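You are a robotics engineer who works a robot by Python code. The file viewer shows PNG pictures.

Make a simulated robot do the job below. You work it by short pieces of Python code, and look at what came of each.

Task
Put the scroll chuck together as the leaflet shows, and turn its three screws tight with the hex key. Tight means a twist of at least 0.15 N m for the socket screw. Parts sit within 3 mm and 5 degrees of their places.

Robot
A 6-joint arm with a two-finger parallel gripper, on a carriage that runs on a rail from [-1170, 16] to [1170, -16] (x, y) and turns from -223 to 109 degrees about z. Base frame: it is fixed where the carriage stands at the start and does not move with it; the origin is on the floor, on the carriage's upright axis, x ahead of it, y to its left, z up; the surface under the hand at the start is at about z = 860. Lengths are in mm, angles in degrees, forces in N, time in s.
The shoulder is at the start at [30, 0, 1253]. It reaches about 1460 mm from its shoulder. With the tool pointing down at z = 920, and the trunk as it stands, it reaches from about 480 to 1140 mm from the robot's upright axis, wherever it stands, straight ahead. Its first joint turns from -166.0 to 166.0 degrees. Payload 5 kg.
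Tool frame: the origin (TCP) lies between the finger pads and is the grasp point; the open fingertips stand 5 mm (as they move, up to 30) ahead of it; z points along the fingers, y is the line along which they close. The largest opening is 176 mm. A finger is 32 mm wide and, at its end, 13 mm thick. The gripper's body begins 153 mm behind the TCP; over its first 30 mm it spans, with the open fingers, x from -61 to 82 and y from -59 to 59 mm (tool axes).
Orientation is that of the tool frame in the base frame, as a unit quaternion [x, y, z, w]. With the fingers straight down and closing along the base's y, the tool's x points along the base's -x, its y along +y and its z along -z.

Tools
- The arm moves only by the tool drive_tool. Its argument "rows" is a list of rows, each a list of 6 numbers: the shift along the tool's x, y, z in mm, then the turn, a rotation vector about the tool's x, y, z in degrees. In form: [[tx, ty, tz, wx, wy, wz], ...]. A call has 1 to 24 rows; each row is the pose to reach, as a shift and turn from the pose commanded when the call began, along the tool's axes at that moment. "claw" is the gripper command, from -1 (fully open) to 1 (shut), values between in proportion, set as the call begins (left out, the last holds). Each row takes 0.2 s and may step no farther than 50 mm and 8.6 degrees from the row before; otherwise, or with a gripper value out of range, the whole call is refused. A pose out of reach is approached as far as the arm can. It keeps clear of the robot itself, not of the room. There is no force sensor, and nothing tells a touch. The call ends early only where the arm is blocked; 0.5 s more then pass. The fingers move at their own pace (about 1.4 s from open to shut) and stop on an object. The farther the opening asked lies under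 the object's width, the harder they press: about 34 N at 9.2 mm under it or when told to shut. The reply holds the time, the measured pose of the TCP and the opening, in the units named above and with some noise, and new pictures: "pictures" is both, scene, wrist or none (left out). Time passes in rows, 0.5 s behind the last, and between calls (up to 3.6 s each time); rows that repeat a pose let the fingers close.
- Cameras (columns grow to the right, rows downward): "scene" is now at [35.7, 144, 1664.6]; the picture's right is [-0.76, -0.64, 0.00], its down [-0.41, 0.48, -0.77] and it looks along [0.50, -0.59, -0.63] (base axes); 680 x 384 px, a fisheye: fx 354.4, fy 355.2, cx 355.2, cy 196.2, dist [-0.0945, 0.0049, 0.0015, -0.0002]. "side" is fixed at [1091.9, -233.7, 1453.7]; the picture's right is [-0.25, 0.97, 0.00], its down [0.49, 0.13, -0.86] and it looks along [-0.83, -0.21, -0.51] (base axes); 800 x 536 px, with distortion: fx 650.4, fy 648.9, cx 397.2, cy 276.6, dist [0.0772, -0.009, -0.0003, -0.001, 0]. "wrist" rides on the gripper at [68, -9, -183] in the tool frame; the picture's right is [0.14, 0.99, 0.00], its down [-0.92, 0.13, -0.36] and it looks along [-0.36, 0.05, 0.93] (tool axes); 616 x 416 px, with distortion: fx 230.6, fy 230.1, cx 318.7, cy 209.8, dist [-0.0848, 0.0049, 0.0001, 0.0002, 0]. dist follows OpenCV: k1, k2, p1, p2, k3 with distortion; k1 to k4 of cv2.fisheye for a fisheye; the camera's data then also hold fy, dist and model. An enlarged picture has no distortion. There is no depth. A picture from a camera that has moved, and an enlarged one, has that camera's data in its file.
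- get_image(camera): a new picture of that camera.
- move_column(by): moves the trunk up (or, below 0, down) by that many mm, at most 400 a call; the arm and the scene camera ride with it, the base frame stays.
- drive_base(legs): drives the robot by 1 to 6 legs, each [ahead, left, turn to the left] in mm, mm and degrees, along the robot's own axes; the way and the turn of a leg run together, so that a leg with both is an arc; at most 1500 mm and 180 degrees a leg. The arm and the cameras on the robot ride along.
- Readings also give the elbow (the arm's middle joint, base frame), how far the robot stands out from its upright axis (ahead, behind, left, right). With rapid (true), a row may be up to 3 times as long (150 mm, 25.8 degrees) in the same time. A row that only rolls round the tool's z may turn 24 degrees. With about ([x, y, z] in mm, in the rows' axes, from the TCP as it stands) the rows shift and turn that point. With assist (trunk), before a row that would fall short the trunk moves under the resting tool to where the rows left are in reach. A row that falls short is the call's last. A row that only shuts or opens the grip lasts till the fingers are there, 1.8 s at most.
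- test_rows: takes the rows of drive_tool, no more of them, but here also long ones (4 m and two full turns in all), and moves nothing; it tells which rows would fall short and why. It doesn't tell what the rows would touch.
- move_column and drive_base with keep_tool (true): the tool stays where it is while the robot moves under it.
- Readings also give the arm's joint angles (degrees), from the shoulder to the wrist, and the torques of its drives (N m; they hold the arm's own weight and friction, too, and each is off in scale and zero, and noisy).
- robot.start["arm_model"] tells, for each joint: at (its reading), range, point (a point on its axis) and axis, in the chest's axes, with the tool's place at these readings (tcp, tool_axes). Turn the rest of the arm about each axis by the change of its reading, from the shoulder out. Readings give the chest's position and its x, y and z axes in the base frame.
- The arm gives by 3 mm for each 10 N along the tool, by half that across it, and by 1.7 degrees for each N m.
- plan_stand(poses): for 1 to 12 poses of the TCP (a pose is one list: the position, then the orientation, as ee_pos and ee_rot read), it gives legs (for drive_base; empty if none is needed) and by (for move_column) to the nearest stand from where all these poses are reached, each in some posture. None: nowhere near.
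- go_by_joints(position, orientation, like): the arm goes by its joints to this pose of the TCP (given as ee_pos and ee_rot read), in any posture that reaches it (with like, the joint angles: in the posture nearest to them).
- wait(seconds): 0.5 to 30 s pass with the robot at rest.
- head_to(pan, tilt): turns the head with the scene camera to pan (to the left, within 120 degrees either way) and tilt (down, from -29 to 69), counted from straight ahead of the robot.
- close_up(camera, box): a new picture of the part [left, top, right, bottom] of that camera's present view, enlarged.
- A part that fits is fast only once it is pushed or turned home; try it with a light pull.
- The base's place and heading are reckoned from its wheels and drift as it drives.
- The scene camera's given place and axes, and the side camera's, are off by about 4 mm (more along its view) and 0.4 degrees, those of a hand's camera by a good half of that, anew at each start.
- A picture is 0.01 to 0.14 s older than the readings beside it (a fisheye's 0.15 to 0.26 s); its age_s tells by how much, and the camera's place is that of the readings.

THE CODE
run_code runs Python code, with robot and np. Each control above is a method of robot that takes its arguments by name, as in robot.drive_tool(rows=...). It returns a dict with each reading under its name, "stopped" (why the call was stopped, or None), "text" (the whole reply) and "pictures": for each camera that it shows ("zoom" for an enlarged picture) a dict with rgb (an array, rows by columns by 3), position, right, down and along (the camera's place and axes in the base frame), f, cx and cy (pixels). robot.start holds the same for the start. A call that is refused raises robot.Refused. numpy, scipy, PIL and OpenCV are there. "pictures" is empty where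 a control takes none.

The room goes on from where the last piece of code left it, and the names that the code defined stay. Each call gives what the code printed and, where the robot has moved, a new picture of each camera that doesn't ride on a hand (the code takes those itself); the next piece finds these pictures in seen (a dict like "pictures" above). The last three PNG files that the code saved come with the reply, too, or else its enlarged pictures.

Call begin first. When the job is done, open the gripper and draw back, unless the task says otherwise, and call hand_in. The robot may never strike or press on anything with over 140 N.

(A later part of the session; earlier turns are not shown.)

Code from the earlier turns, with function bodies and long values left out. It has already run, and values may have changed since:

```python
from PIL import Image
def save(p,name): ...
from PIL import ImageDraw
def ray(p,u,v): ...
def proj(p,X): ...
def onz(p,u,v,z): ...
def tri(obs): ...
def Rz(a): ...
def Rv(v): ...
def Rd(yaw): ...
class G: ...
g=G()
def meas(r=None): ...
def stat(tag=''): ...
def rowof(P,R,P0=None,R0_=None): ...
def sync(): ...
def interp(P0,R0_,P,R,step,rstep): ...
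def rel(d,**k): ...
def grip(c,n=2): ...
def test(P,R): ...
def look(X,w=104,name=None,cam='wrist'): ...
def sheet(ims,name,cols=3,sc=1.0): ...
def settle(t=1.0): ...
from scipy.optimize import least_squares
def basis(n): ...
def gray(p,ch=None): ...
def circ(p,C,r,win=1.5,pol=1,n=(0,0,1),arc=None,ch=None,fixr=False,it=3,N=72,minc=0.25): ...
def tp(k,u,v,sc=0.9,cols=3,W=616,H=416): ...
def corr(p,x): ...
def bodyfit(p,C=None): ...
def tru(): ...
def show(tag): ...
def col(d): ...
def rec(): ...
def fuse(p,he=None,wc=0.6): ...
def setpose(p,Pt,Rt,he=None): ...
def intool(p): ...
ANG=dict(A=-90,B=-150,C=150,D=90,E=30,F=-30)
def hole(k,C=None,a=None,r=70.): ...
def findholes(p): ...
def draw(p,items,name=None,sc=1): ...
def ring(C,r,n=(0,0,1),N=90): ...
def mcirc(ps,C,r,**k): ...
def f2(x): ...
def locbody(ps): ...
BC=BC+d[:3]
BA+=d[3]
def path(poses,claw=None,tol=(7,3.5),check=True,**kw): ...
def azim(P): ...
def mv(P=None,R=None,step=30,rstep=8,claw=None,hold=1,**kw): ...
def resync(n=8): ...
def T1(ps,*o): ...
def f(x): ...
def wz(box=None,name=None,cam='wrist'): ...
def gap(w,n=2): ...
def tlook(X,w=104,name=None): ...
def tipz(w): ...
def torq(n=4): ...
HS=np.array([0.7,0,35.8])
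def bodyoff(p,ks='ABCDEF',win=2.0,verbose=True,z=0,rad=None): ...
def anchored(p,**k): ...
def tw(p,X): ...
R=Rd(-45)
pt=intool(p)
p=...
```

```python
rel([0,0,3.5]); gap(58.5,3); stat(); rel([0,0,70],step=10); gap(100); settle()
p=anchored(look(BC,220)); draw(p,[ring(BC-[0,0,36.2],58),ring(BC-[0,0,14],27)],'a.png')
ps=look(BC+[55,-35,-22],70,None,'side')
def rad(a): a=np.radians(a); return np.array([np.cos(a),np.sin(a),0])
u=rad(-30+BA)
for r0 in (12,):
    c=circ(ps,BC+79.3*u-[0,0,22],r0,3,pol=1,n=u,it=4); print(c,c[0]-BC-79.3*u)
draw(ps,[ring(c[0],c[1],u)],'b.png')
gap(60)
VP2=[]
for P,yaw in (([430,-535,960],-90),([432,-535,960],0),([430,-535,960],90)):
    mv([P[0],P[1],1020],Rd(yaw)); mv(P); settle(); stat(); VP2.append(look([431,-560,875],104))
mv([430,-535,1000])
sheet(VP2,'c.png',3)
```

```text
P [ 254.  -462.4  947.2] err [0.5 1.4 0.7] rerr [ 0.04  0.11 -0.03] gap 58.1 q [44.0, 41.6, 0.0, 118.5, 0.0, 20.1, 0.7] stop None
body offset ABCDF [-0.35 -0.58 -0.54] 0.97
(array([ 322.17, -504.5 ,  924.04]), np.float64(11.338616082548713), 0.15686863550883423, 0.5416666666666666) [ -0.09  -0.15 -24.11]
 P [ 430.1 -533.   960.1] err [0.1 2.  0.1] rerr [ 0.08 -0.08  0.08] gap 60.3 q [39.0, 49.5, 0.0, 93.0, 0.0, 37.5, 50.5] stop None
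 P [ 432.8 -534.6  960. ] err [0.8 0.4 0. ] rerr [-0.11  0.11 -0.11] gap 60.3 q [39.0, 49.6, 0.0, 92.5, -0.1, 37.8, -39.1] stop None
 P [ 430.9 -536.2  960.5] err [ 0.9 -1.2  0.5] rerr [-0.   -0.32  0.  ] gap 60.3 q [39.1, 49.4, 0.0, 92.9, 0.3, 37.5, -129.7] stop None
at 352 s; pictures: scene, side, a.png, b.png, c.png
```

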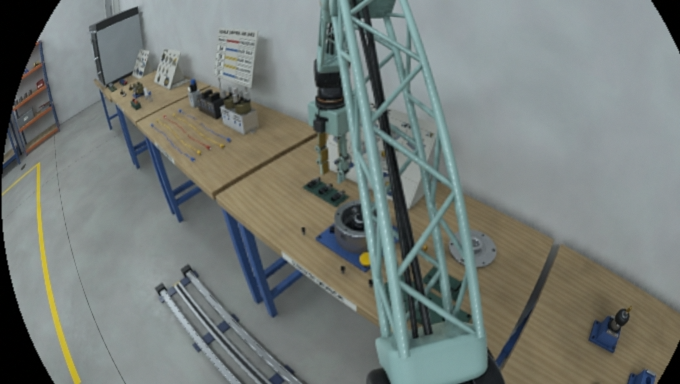

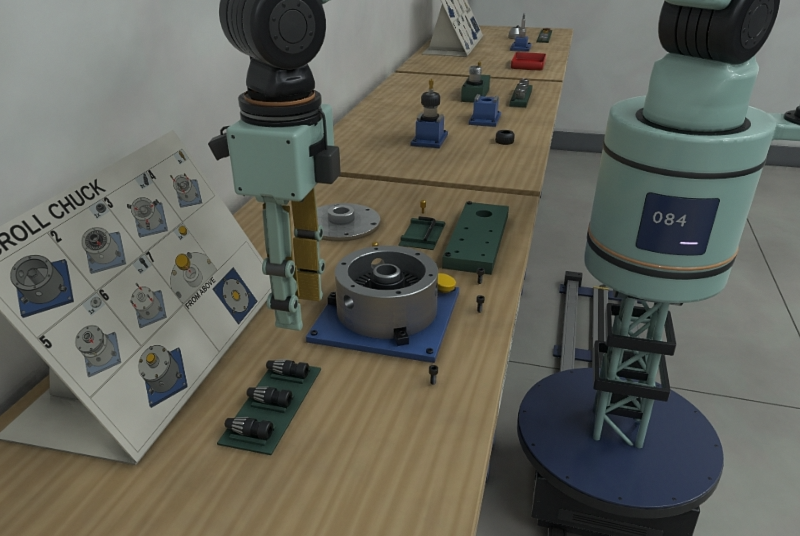

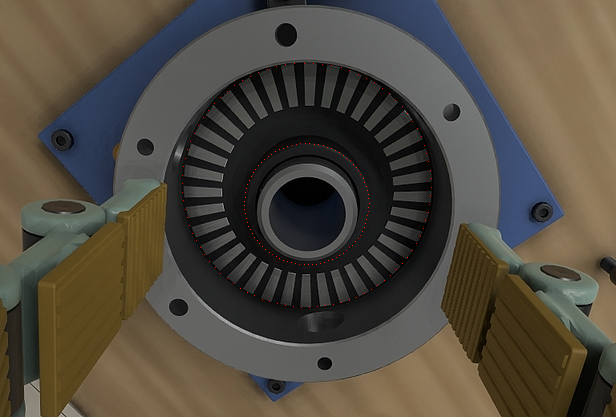

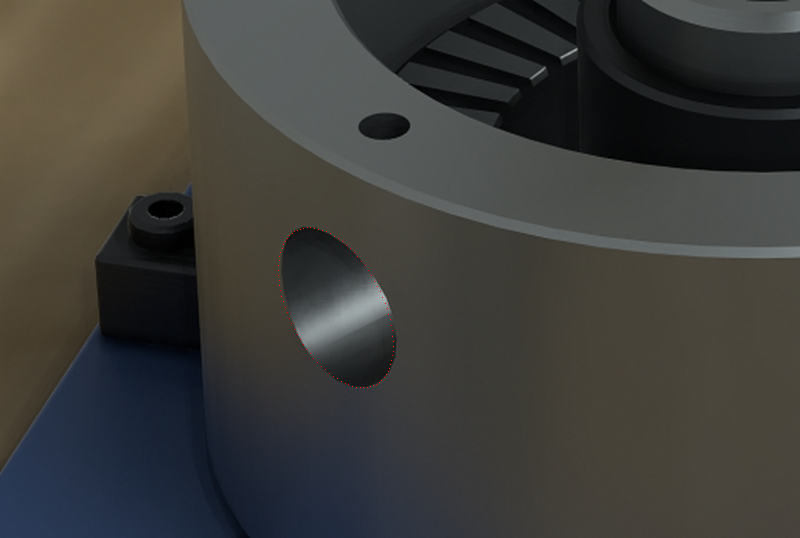

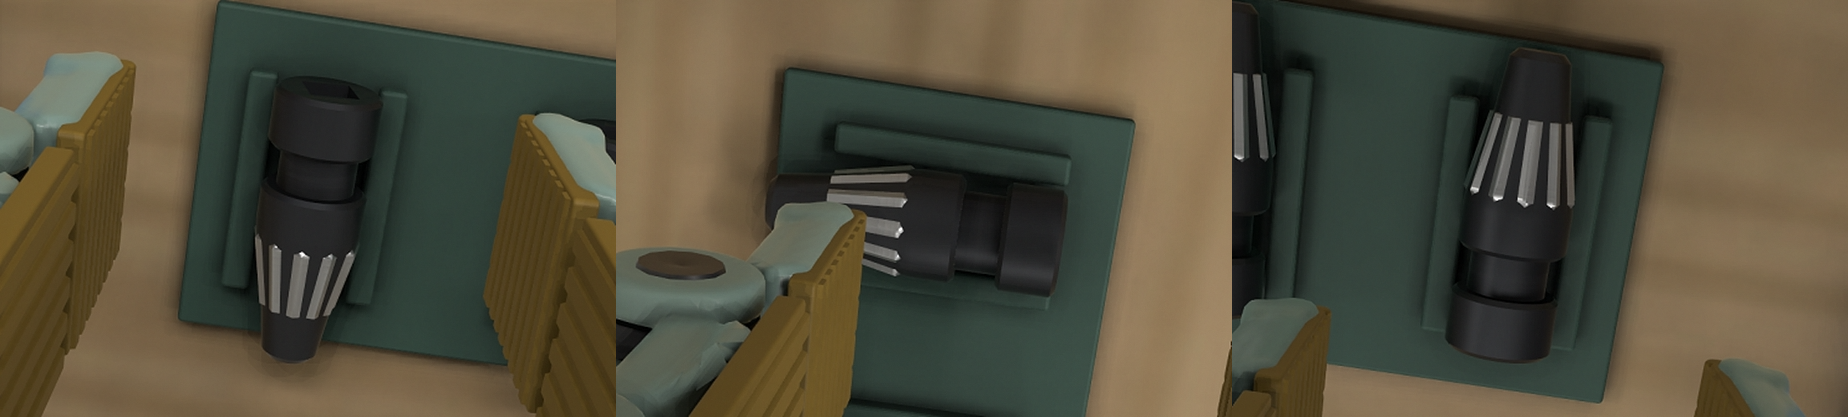

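```python
for k,pts in {1:[(1068,190),(1058,294),(1010,184),(997,286),(965,172),(955,280),(915,168),(772,178),(767,228)],2:[(1446,335),(1551,345),(1452,285),(1556,298),(1461,236),(1565,248),(1513,52),(1570,58),(1467,190),(1573,203)],0:[(275,88),(382,100),(270,145),(372,157),(260,195),(364,207),(262,345),(317,352)]}.items():
    print(k); print(np.array([onz(VP2[k],*tp(k,u,v,1.0),874) for u,v in pts])[:,:2].T)
PROF=[(0,10),(1,11),(12,11),(13,10),(13,8),(21,8),(21,10),(22,11),(33,11),(64,6)]
def pin3d(E,a,N=48): return np.concatenate([ring(np.array(E)+np.array(a)*s,r,a,N) for s,r in PROF if (s,r) not in [(13,10),(21,10),(0,10)]])
E=np.array([431,-529,874.]);a=rad(-90+BA)
ps=look([431,-560,875],70,None,'side')
sheet([draw(p,[pin3d(E,a)],sc=2)[:, 200:1032] for p in VP2],'a.png',3,0.8); draw(ps,[pin3d(E,a)],'b.png');
```

```text
1
[[ 421.06  442.77  421.43  442.76  420.25  442.66  420.81  426.65  436.97]
 [-531.63 -530.63 -543.27 -543.27 -552.43 -551.95 -562.36 -590.36 -590.74]]
2
[[ 443.38  421.63  443.4   422.06  442.8   421.77  437.22  426.27  442.72  421.54]
 [-533.92 -534.77 -544.44 -544.66 -554.55 -555.01 -590.67 -591.08 -563.73 -564.07]]
0
[[ 422.2   443.89  422.69  443.72  421.99  443.72  426.62  438.63]
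 [-534.58 -534.07 -546.55 -546.21 -557.52 -557.17 -591.44 -591.48]]
at 352 s; pictures: a.png, b.png
```

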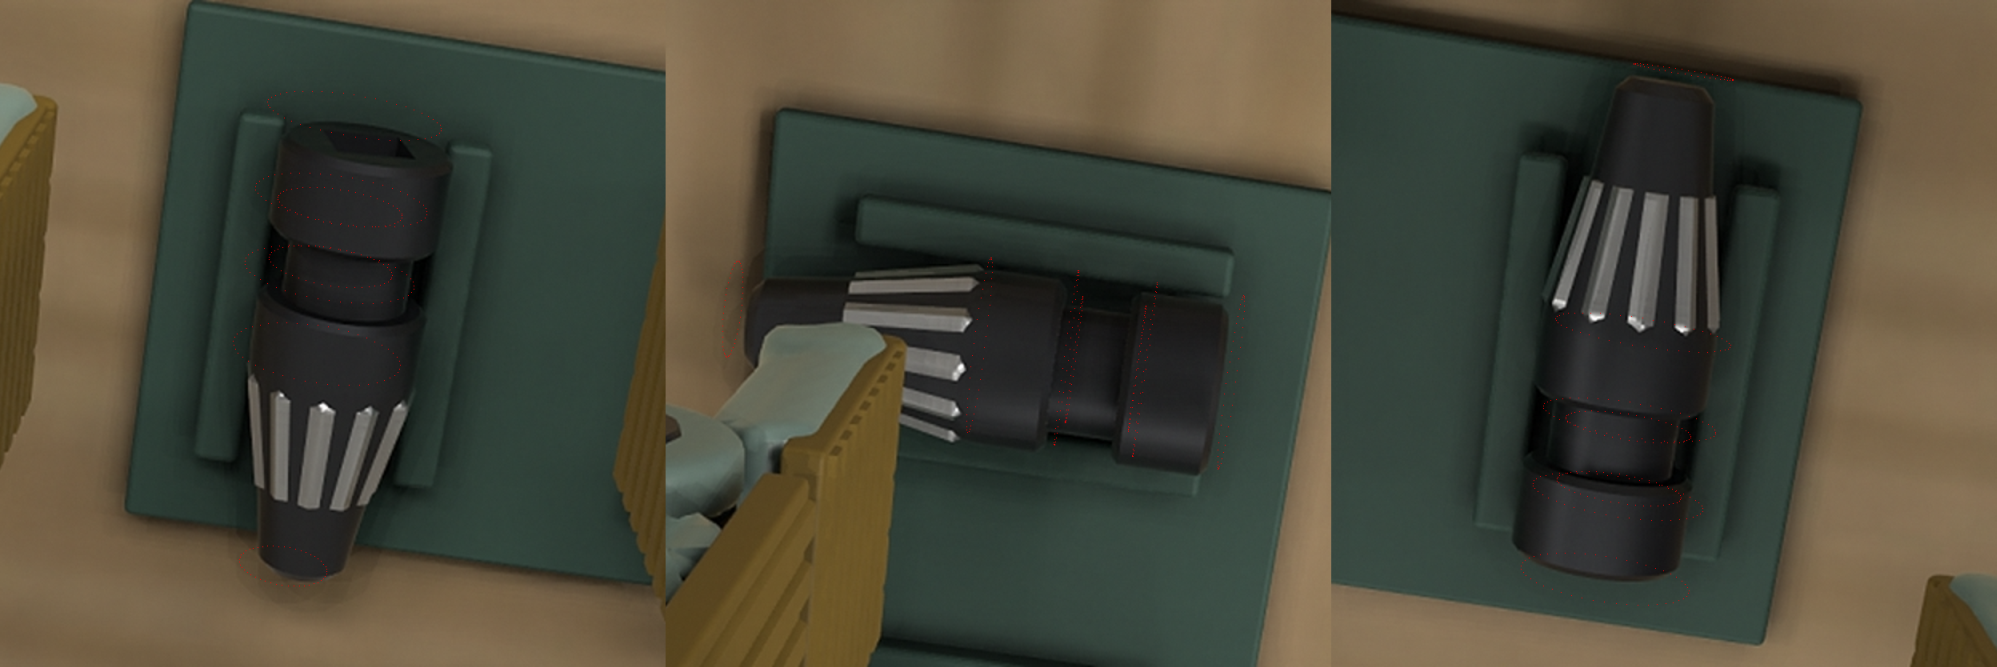

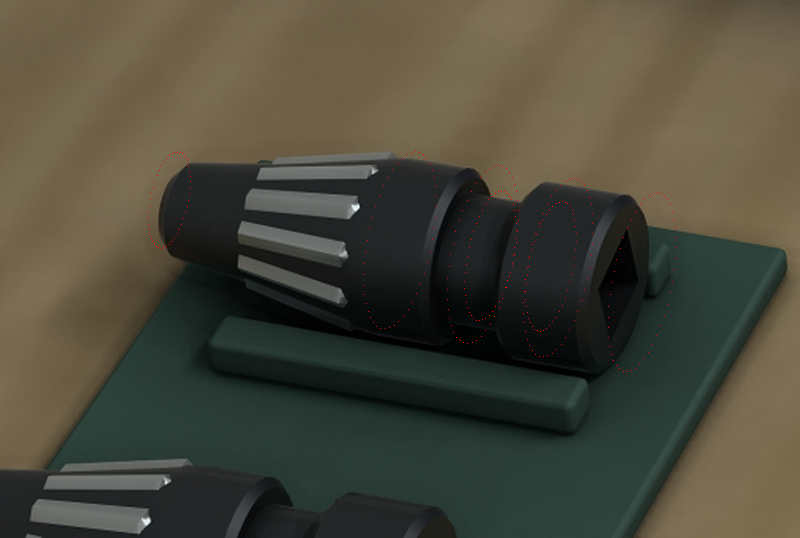

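```python
print('rail',tri([(ps,588,379),(VP2[0],385,91)]),tri([(ps,573,405),(VP2[0],407,93)]))
c=circ(ps,[432.3,-532,873],10,2,pol=-1,n=[0,1,0]);print(c)
PROF=[(1,11),(11,11),(16,8),(22,11),(30,11),(60,5.5)]
def sil(p,E,a,prof=((1,11),(11,11),None,(13,8),(20,8),None,(22,11),(30,11),(59,5.8))):
    "silhouette lines of a turned part"
    out=[];E=np.array(E,float);a=np.array(a,float)
    for q0,q1 in zip(prof[:-1],prof[1:]):
        if q0 is None or q1 is None: continue
        for t in np.linspace(0,1,int(abs(q1[0]-q0[0])*2)+2):
            s_=q0[0]+t*(q1[0]-q0[0]);r_=q0[1]+t*(q1[1]-q0[1]);C=E+a*s_
            w=np.cross(a,C-p['position']);w/=np.linalg.norm(w);out+=[C+w*r_,C-w*r_]
    return np.array(out)
def draw(p,items,name=None,sc=1,gain=1.0):
    im=Image.fromarray((255*(p['rgb']/255.)**(1/gain)).astype(np.uint8)); im=im.resize((im.width*sc,im.height*sc),Image.BICUBIC); d=ImageDraw.Draw(im)
    for it in items:
        uv=(proj(p,it)+.5)*sc-.5
        if len(uv)==1: u,v=uv[0]; d.line([u-5,v,u+5,v],fill='red');d.line([u,v-5,u,v+5],fill='red')
        else:
            for u,v in uv: d.rectangle([round(u),round(v),round(u)+1,round(v)+1],fill=(255,0,0))
    if name: im.save(name)
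    return np.array(im)
E=np.array([432.4,-532,873.]);a=rad(-90+BA)
gap(36)
R=Rd(90+BA); mv(E-a*5+[0,0,60],R); mv(E-a*5+[0,0,45],step=8); settle(); stat()
p=look(E+a*25,104); ps=look(E+a*15+[0,0,10],80,None,'side')
draw(p,[sil(p,E,a),ring(E,10,a),ring(E+60*a,5,a)],'a.png',2,1.5); draw(ps,[sil(ps,E,a),ring(E,10,a),ring(E+60*a,5,a)],'b.png',1,1.5);
```

```text
rail (array([ 444.51, -532.81,  869.19]), array([0.52, 0.52])) (array([ 449.11, -532.85,  868.81]), array([0.38, 0.38]))
(array([ 433.88, -532.  ,  874.68]), np.float64(9.869446711555133), 0.14965340471749577, 0.3472222222222222)
 P [ 433.6 -526.7  919.2] err [1.1 0.3 1.2] rerr [ 0.16 -0.16  0.2 ] gap 36.9 q [38.7, 52.0, 0.0, 93.6, 0.4, 34.3, -128.7] stop None
at 356 s; pictures: scene, side, a.png, b.png
```

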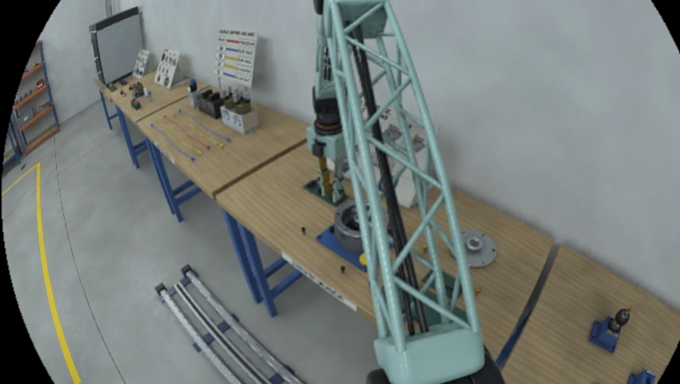

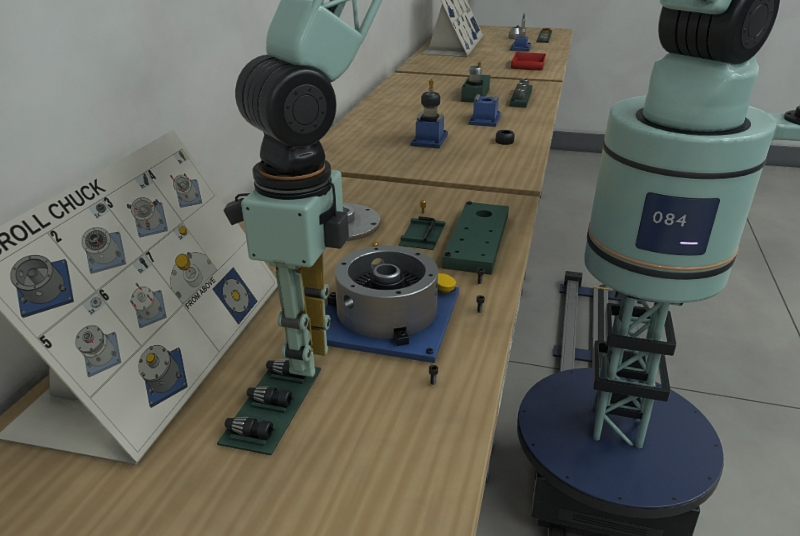

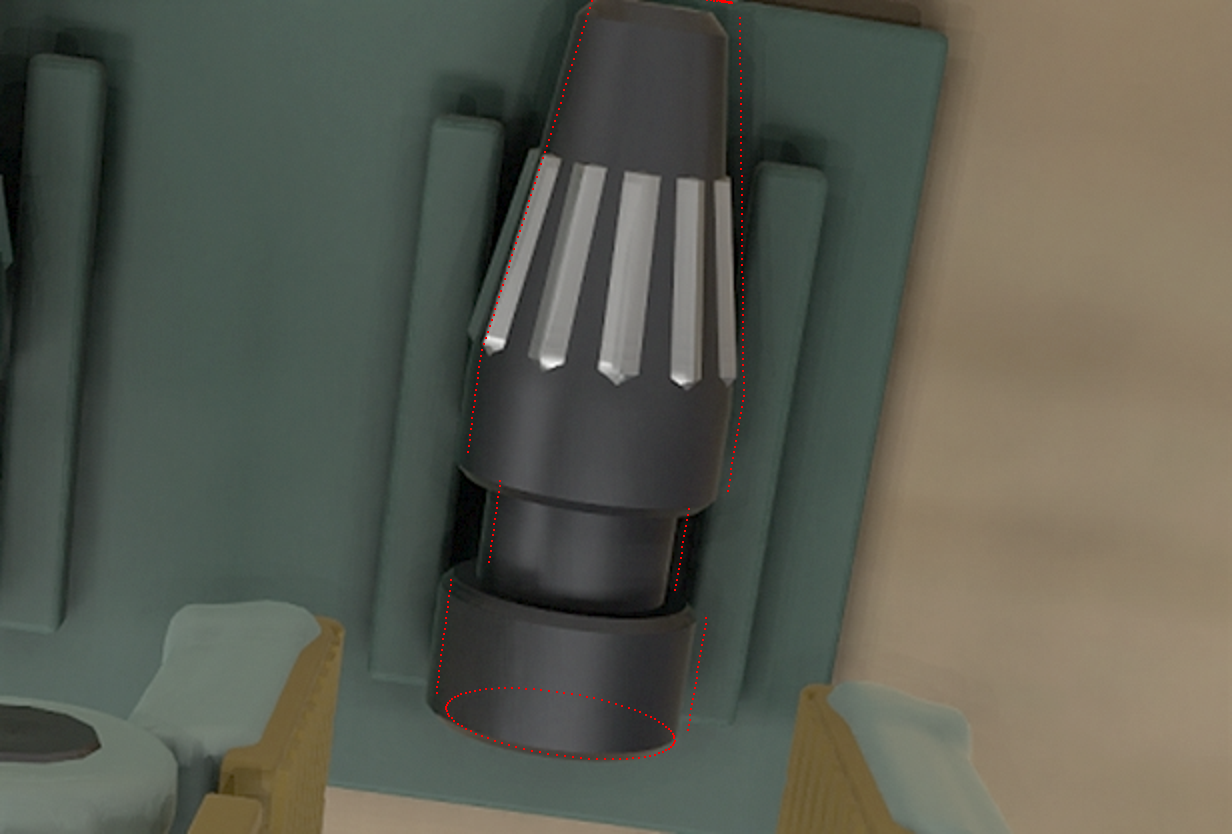

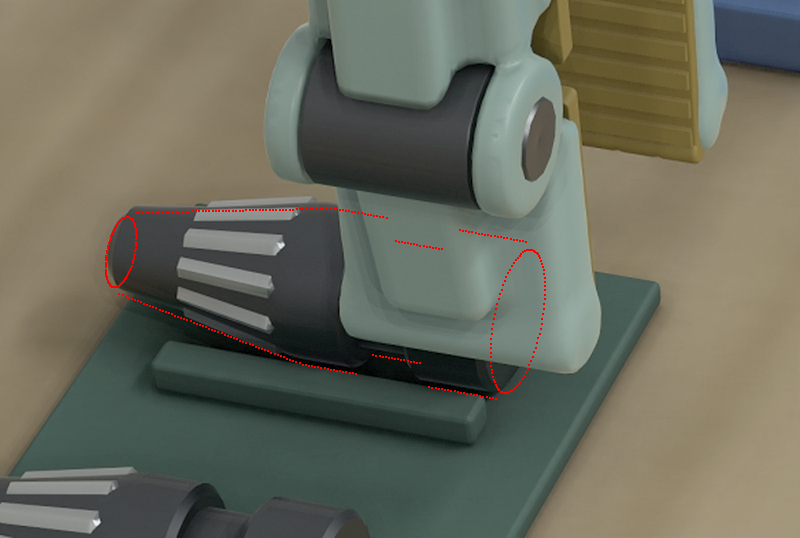

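```python
gap(31); mv([433.0,g.P[1],897.8],step=6,hold=2); settle(0.5); stat(); 
ps0=look(E+a*15+[0,0,10],80,None,'side')
gap(24); grip(1); stat('closed'); rel([0,0,30],step=6); settle(); stat('lifted')
p=tlook([25,0,23],120); pt=intool(p); ps=look(g.P+a*25+[0,0,-20],80,None,'side')
HE_=np.array([5,0,24.]); ha=np.array([1.,0,0])
def showpin(p,ps,E_,a_):
    pt=intool(p); A=draw(pt,[sil(pt,E_,a_),ring(E_+60*a_,5,a_),ring(E_+22*a_,11,a_)],None,2,1.5)
    Ew=tw(p,E_);aw=p['tool'][1]@a_
    B=draw(ps,[sil(ps,Ew,aw),ring(Ew+60*aw,5,aw),ring(Ew+22*aw,11,aw)],None,1,1.5)
    Image.fromarray(A).save('a.png');Image.fromarray(B).save('b.png')
save(ps0,'c.png'); showpin(p,ps,HE_,ha)
```

```text
P [ 433.7 -527.3  897. ] err [ 0.7 -0.3 -0.8] rerr [ 0.16 -0.16  0.2 ] gap 30.7 q [38.6, 53.5, 0.0, 93.4, 0.3, 33.0, -128.6] stop None
closed P [ 433.8 -527.3  896.9] err [ 0.8 -0.3 -0.9] rerr [ 0.16 -0.16  0.2 ] gap 21.5 q [38.6, 53.5, 0.0, 93.4, 0.3, 33.0, -128.6] stop None
lifted P [ 433.9 -526.7  928.1] err [0.9 0.3 0.3] rerr [ 0.16 -0.16  0.2 ] gap 21.5 q [38.6, 51.4, 0.0, 93.5, 0.4, 35.0, -128.7] stop None
at 363 s; pictures: scene, side, c.png, a.png, b.png
```

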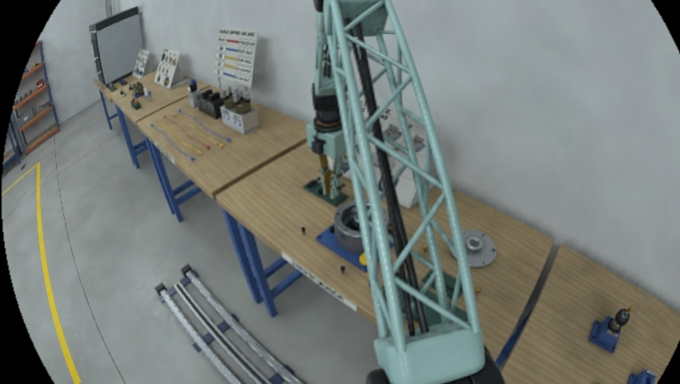

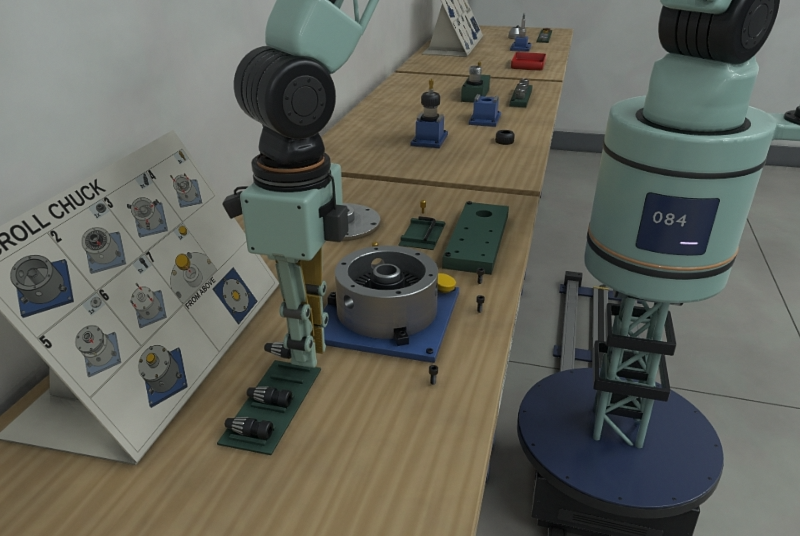

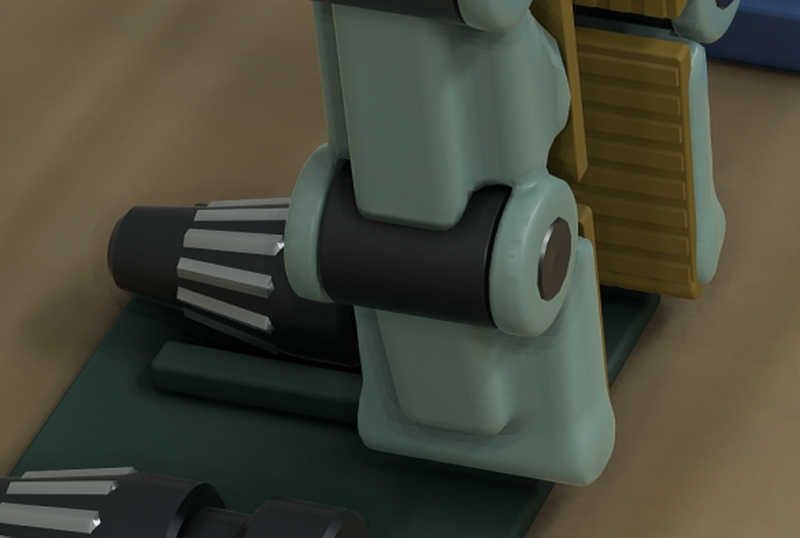

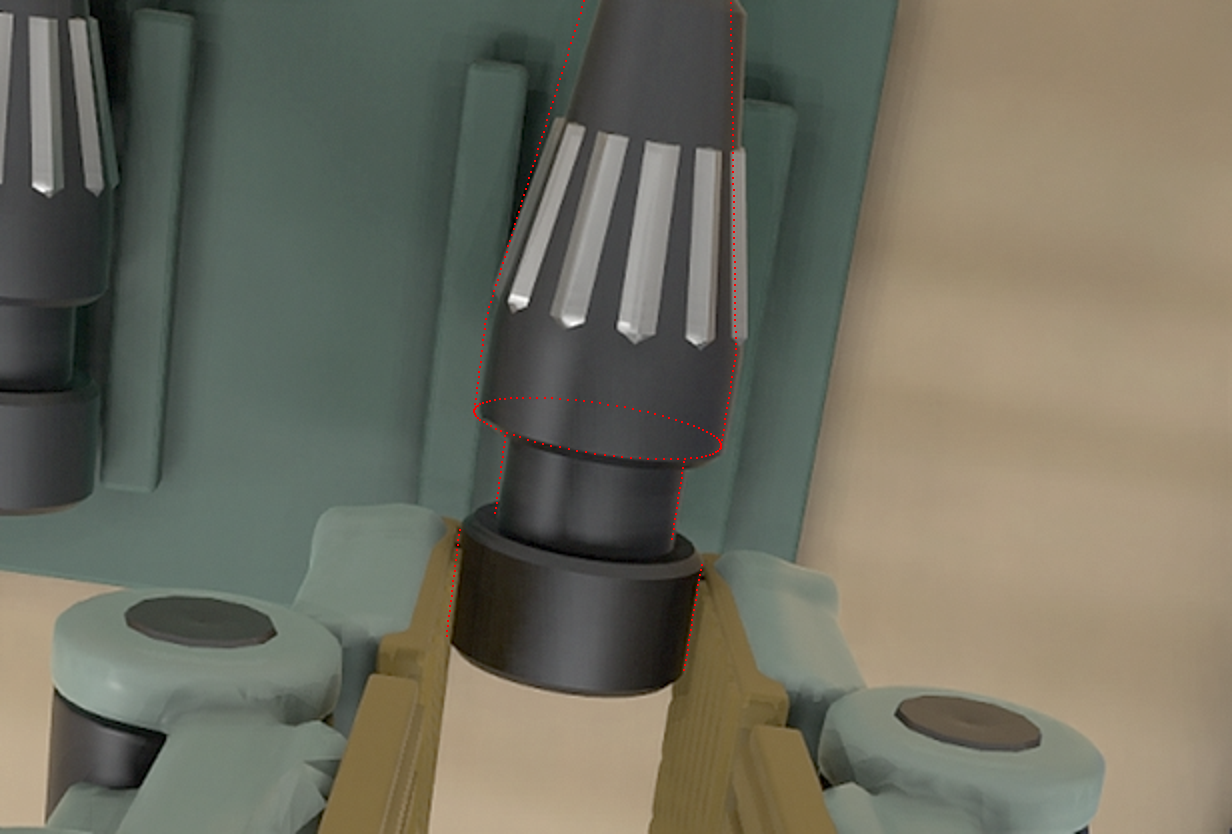

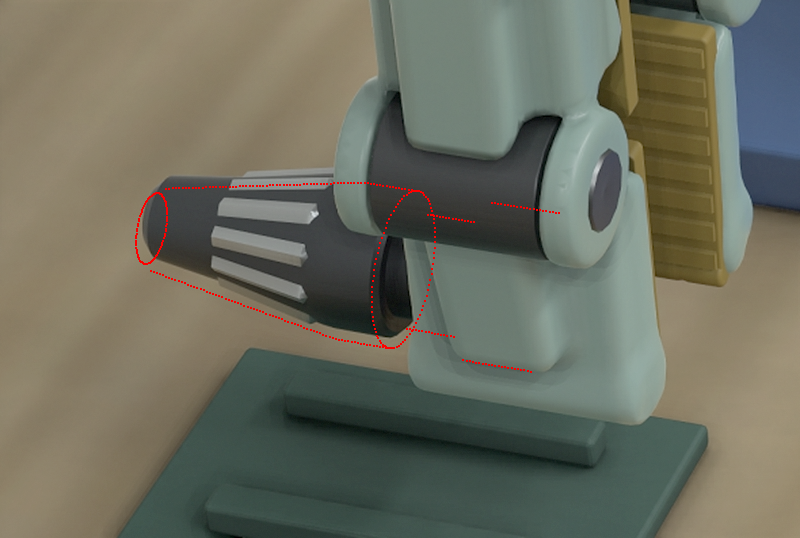

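```python
EP=np.array([4.6,0.1,23.]); AP=np.array([1,0.017,0]); AP/=np.linalg.norm(AP)
ZB=-24.1
def pinpose(k,r):
    az=ANG[k]+BA; R=Rd(az+np.degrees(np.arctan2(AP[1],AP[0])))
    return BC+rad(az)*r+[0,0,ZB]-R@EP,R
def pinerr(k,name=None,r=60):
    u=rad(ANG[k]+BA); p=anchored(look(BC+u*r,260),verbose=False); t=np.cross([0,0,1],u)
    M=tw(p,EP+AP*26)-BC-[0,0,ZB]; E_=tw(p,EP)-BC
    if name:
        Ew=tw(p,EP);aw=p['tool'][1]@AP; draw(p,[sil(p,Ew,aw),ring(BC,80)],name,2,1.3)
    print(k,'end r %.1f  side %.2f  up %.2f'%(E_@u,M@t,M[2]),'lag',(p['tool'][0]-g.P)@u, 'gap',g.r['finger_gap'],g.r['joint torques'])
    return E_@u,t*(M@t)+np.array([0,0,M[2]]),p
rel([0,0,80],step=20)
P,R=pinpose('F',152); mv(P+[0,0,60],R); mv(P,step=10); P,R=pinpose('F',143); mv(P,step=6); settle()
r_,e,p=pinerr('F','a.png')
ps=look(BC+rad(-31)*100+[0,0,-20],90,None,'side'); Ew=tw(p,EP);aw=p['tool'][1]@AP
draw(ps,[sil(ps,Ew,aw),ring(Ew+60*aw,5,aw),ring(BC+rad(-30+BA)*79.5+[0,0,ZB],11.4,aw)],'b.png',1,1.5);
```

```text
F end r 143.6  side 0.34  up 0.65 lag 0.7103586756456958 gap 21.5 [0.79, -63.87, 2.28, -13.09, -0.2, -0.92, -0.12]
at 371 s; pictures: scene, side, a.png, b.png
```

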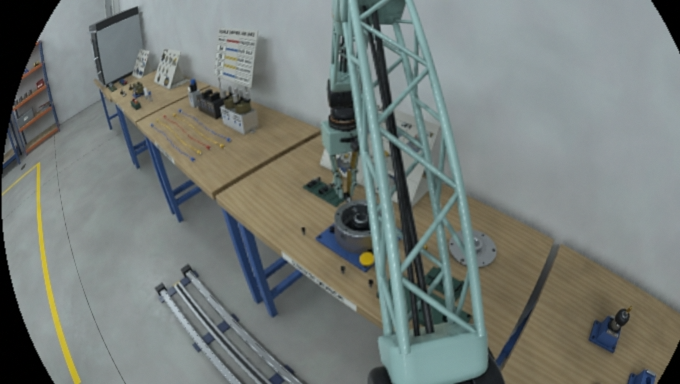

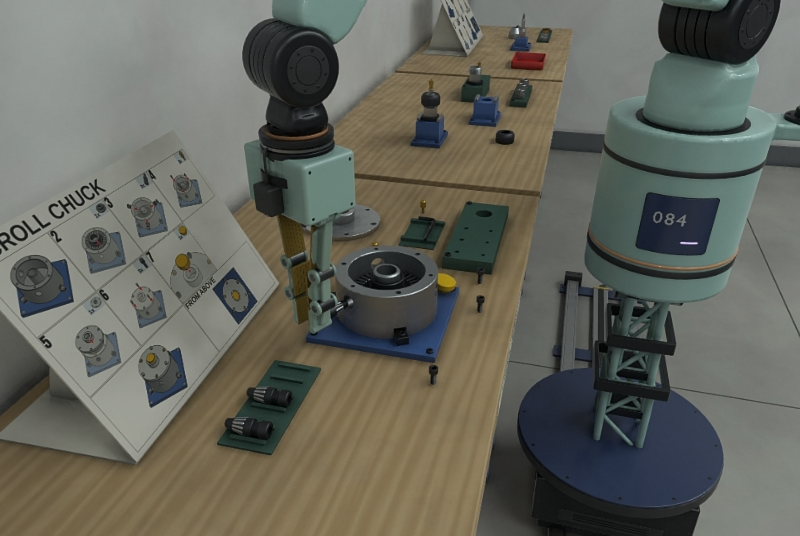

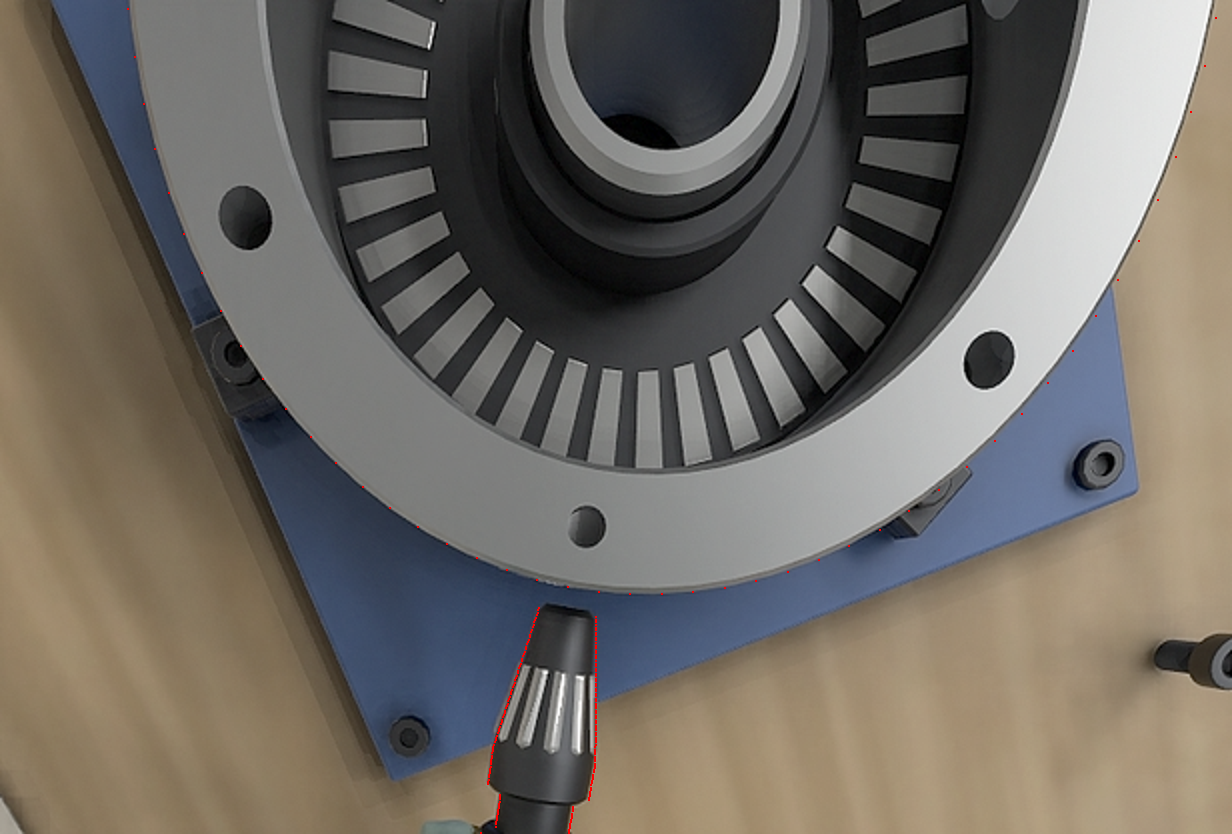

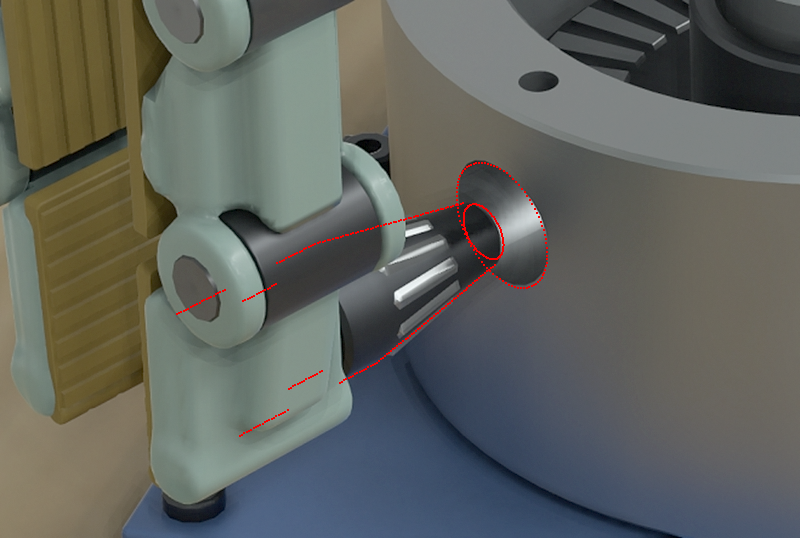

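```python
def insert(k,rs,off):
    for r in rs:
        P,R=pinpose(k,r); mv(P+off,R,step=3,hold=2)
        r_,e,p=pinerr(k)
        if r>108: off=off-0.6*e
        if r_-r>3.0: print('resists'); break
    return off
off=insert('F',[130,121,114,110,106,100,94.5],-0.6*e)
pinerr('F','a.png'); look(BC+rad(-31)*80+[0,0,-20],90,'b.png','side');
```

```text
F end r 130.6  side -0.47  up 0.48 lag 0.6204938054751469 gap 21.5 [0.18, -63.11, 1.32, -12.0, -0.01, -0.86, -0.19]
F end r 121.4  side 0.27  up 0.15 lag 0.43723779678577357 gap 21.5 [-0.22, -63.71, 2.54, -12.77, -0.05, -0.79, -0.11]
F end r 114.0  side 0.49  up -0.64 lag 0.006444745056732921 gap 21.5 [0.46, -63.16, 2.66, -12.87, -0.11, -0.78, -0.16]
F end r 111.2  side -0.07  up 0.17 lag 1.2529488726588434 gap 21.5 [0.33, -61.1, 1.05, -12.99, -0.17, -0.82, -0.18]
F end r 106.4  side 0.13  up -0.06 lag 0.43880207639584956 gap 21.5 [1.63, -60.33, 1.24, -11.43, -0.09, -0.94, -0.26]
F end r 100.9  side -0.08  up -0.09 lag 0.9279097742767102 gap 21.5 [0.49, -60.5, 0.96, -11.91, -0.16, -0.92, -0.33]
F end r 95.0  side -0.11  up 0.43 lag 0.5511564777534539 gap 21.5 [-0.54, -60.68, 1.51, -12.77, -0.28, -0.84, -0.36]
F end r 95.0  side -0.11  up 0.43 lag 0.5534024041301163 gap 21.5 [-0.54, -60.68, 1.51, -12.77, -0.28, -0.84, -0.36]
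at 379 s; pictures: scene, side, a.png, b.png
```

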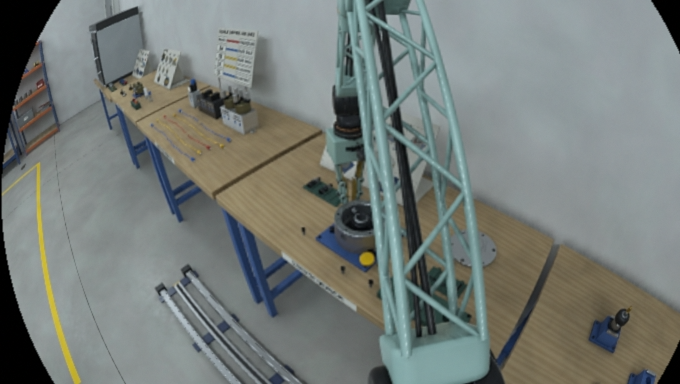

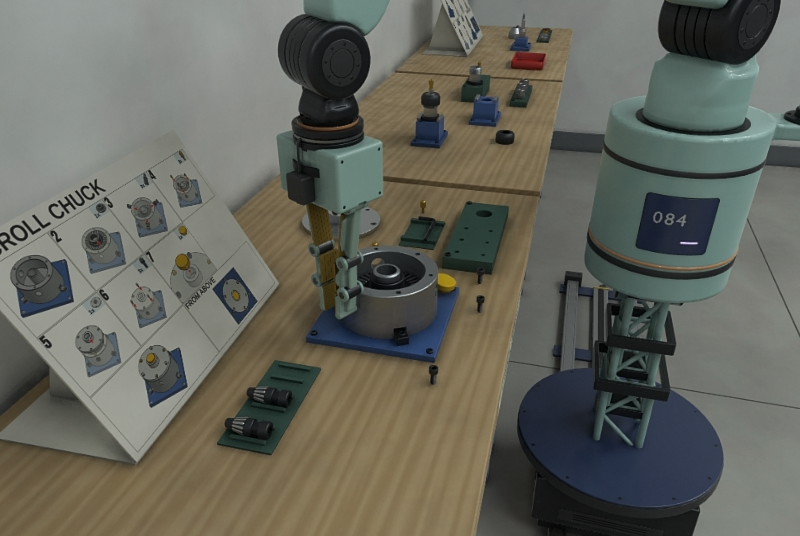

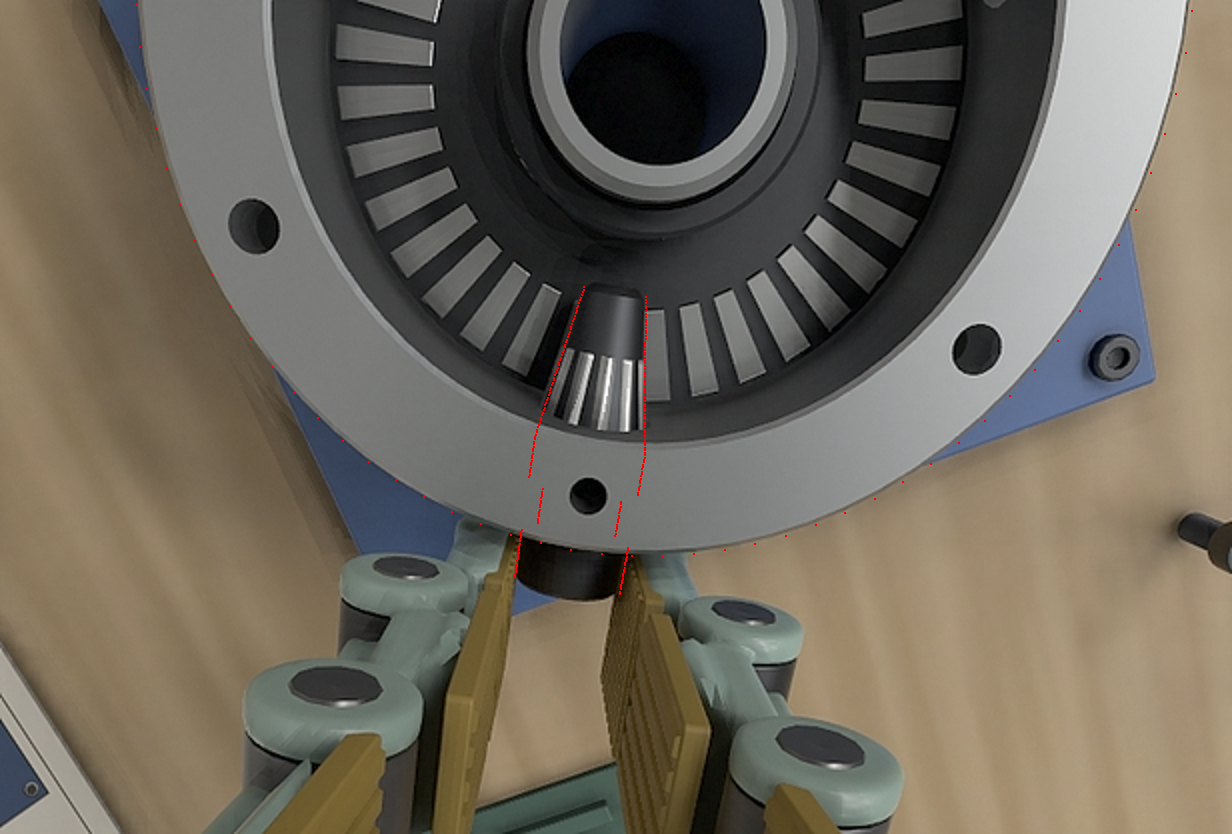

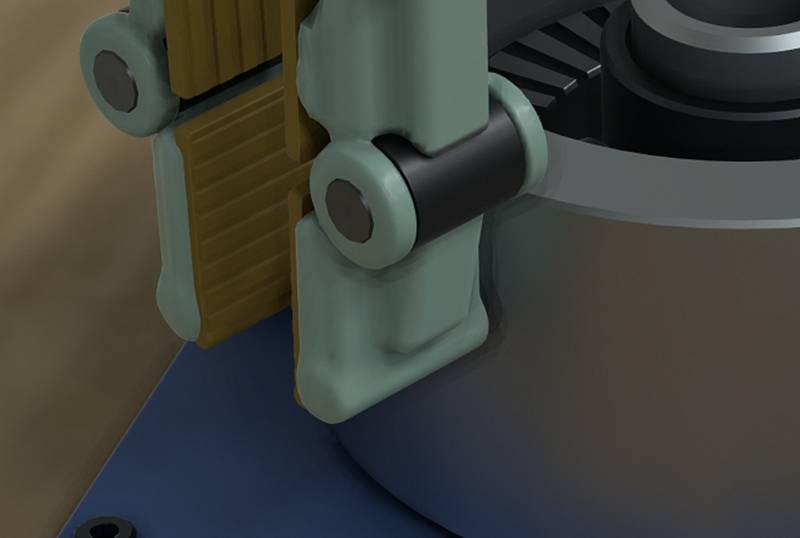

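```python
def pushhome(k,rs):
    az=ANG[k]+BA;u=rad(az);R=Rd(az)
    gap(30,3); rel(u*18,step=6); 
    mv(BC+u*(16+100)+[0,0,ZB-7.5+24.7],R); grip(1,3)
    for r in rs:
        mv(BC+u*(16+r)+[0,0,ZB-7.5+24.7],step=2,hold=2)
        p=anchored(look(BC+u*60,260),verbose=False); r_=(p['tool'][0]-BC)@u-16
        print('push',r,'edge at',round(r_,2),g.r['joint torques'])
        if r_-r>2.2: break
    return p
p=pushhome('F',[94,91,89,87.5,86,84.5])
u=rad(-30+BA); pp=anchored(look(BC+u*55,130),ks='F'); E=BC+u*87+[0,0,ZB]
draw(pp,[sil(pp,E,-u),ring(BC+[0,0,-14],27)],'a.png',2,1.8); rel(u*12,step=4); ps=look(BC+u*80+[0,0,-20],90,None,'side'); draw(ps,[ring(E,10,u)],'b.png',1,1.5);
```

```text
push 94 edge at 95.03 [0.27, -61.08, 0.95, -13.02, -0.08, -1.04, -0.32]
push 91 edge at 91.71 [0.77, -59.92, 1.4, -11.77, -0.08, -0.92, -0.24]
push 89 edge at 89.99 [1.72, -60.14, 2.32, -12.64, 0.19, -0.65, -0.09]
push 87.5 edge at 88.21 [0.97, -61.03, 2.99, -11.85, -0.02, -0.63, -0.2]
push 86 edge at 86.49 [0.78, -61.05, 1.52, -11.46, -0.07, -0.65, -0.06]
push 84.5 edge at 85.8 [1.75, -59.39, 1.15, -10.06, -0.08, -0.03, -0.19]
body offset F [-0.73  0.25 -0.  ] 0.0
at 389 s; pictures: scene, side, a.png, b.png
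```

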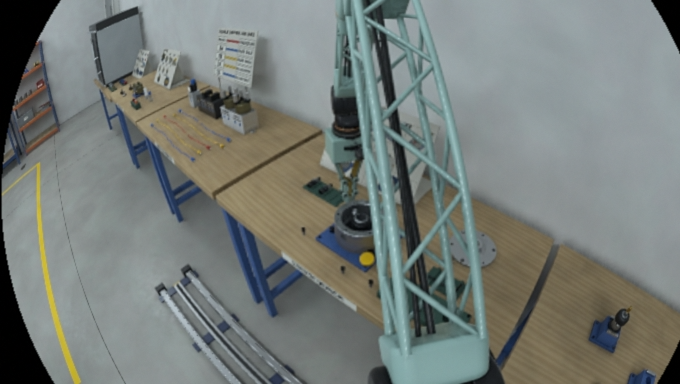

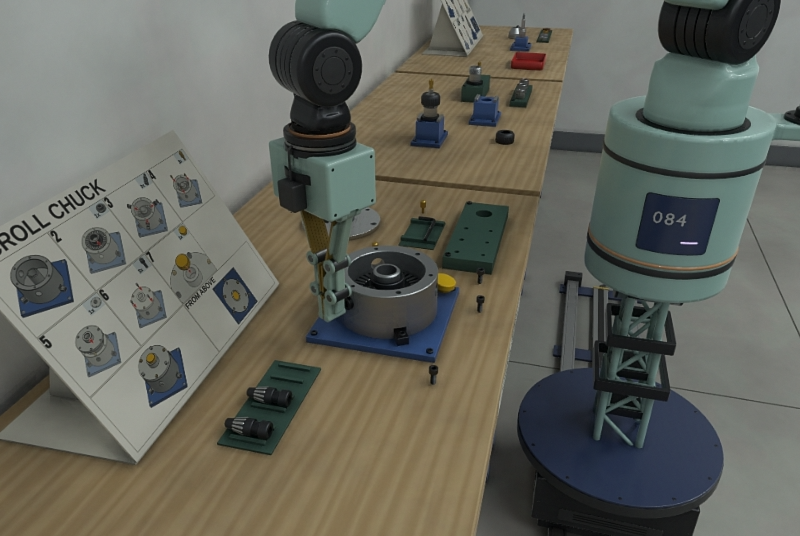

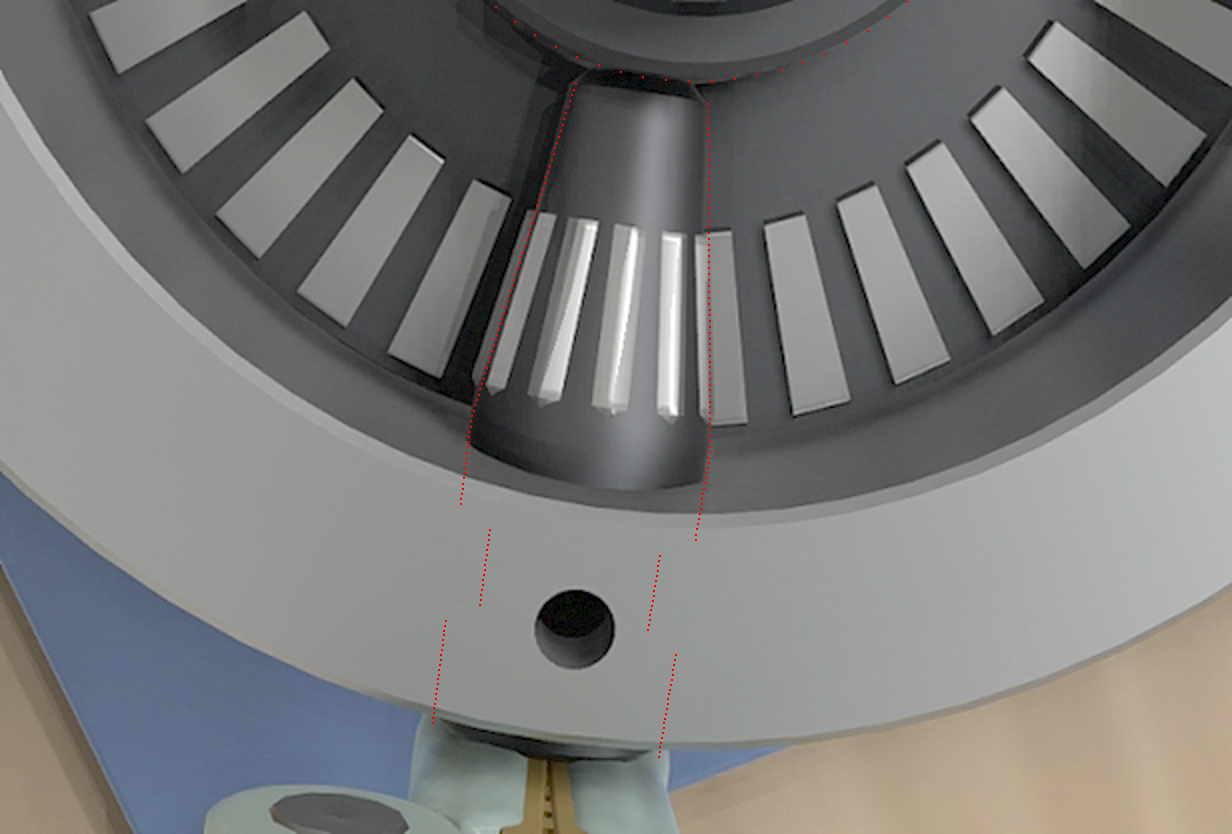

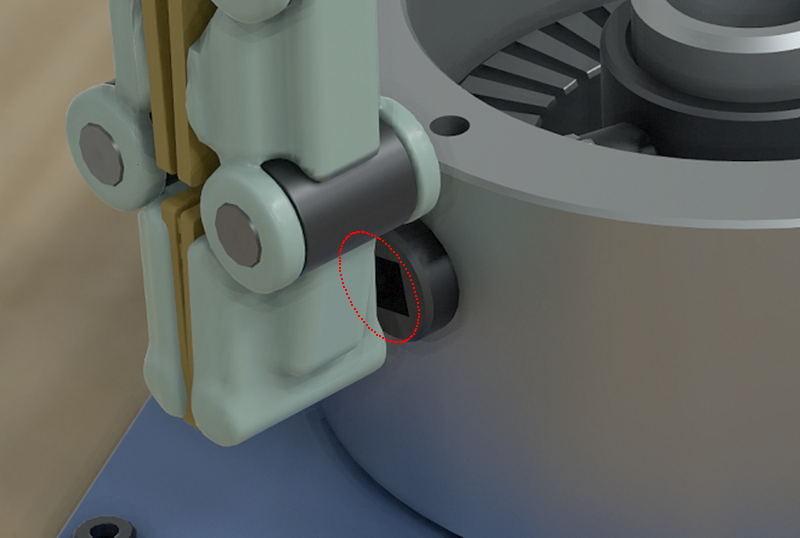

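```python
rel([0,0,70],step=15)
def overpin(E):
    R=Rd(90+BA); a=rad(-90+BA)
    mv(np.r_[(E-a*5)[:2],g.P[2]],R); gap(33); mv(E-a*5+[0,0,44],step=12); settle(); stat()
    p=look(E+a*25,125); ps=look(E+a*15+[0,0,10],80,None,'side')
    draw(p,[sil(p,E,a),ring(E,10,a),ring(E+60*a,5,a)],'a.png',2,1.5); draw(ps,[sil(ps,E,a),ring(E,10,a),ring(E+60*a,5,a)],'b.png',1,1.5); return p
E=np.array([493.2,-532.9,874.5]); p=overpin(E)
```

```text
P [ 492.9 -527.8  918.6] err [-0.4  0.1  0.1] rerr [ 0.16 -0.16 -0.12] gap 32.8 q [36.2, 55.0, 0.0, 85.6, 0.2, 39.4, -125.8] stop None
at 398 s; pictures: scene, side, a.png, b.png
```

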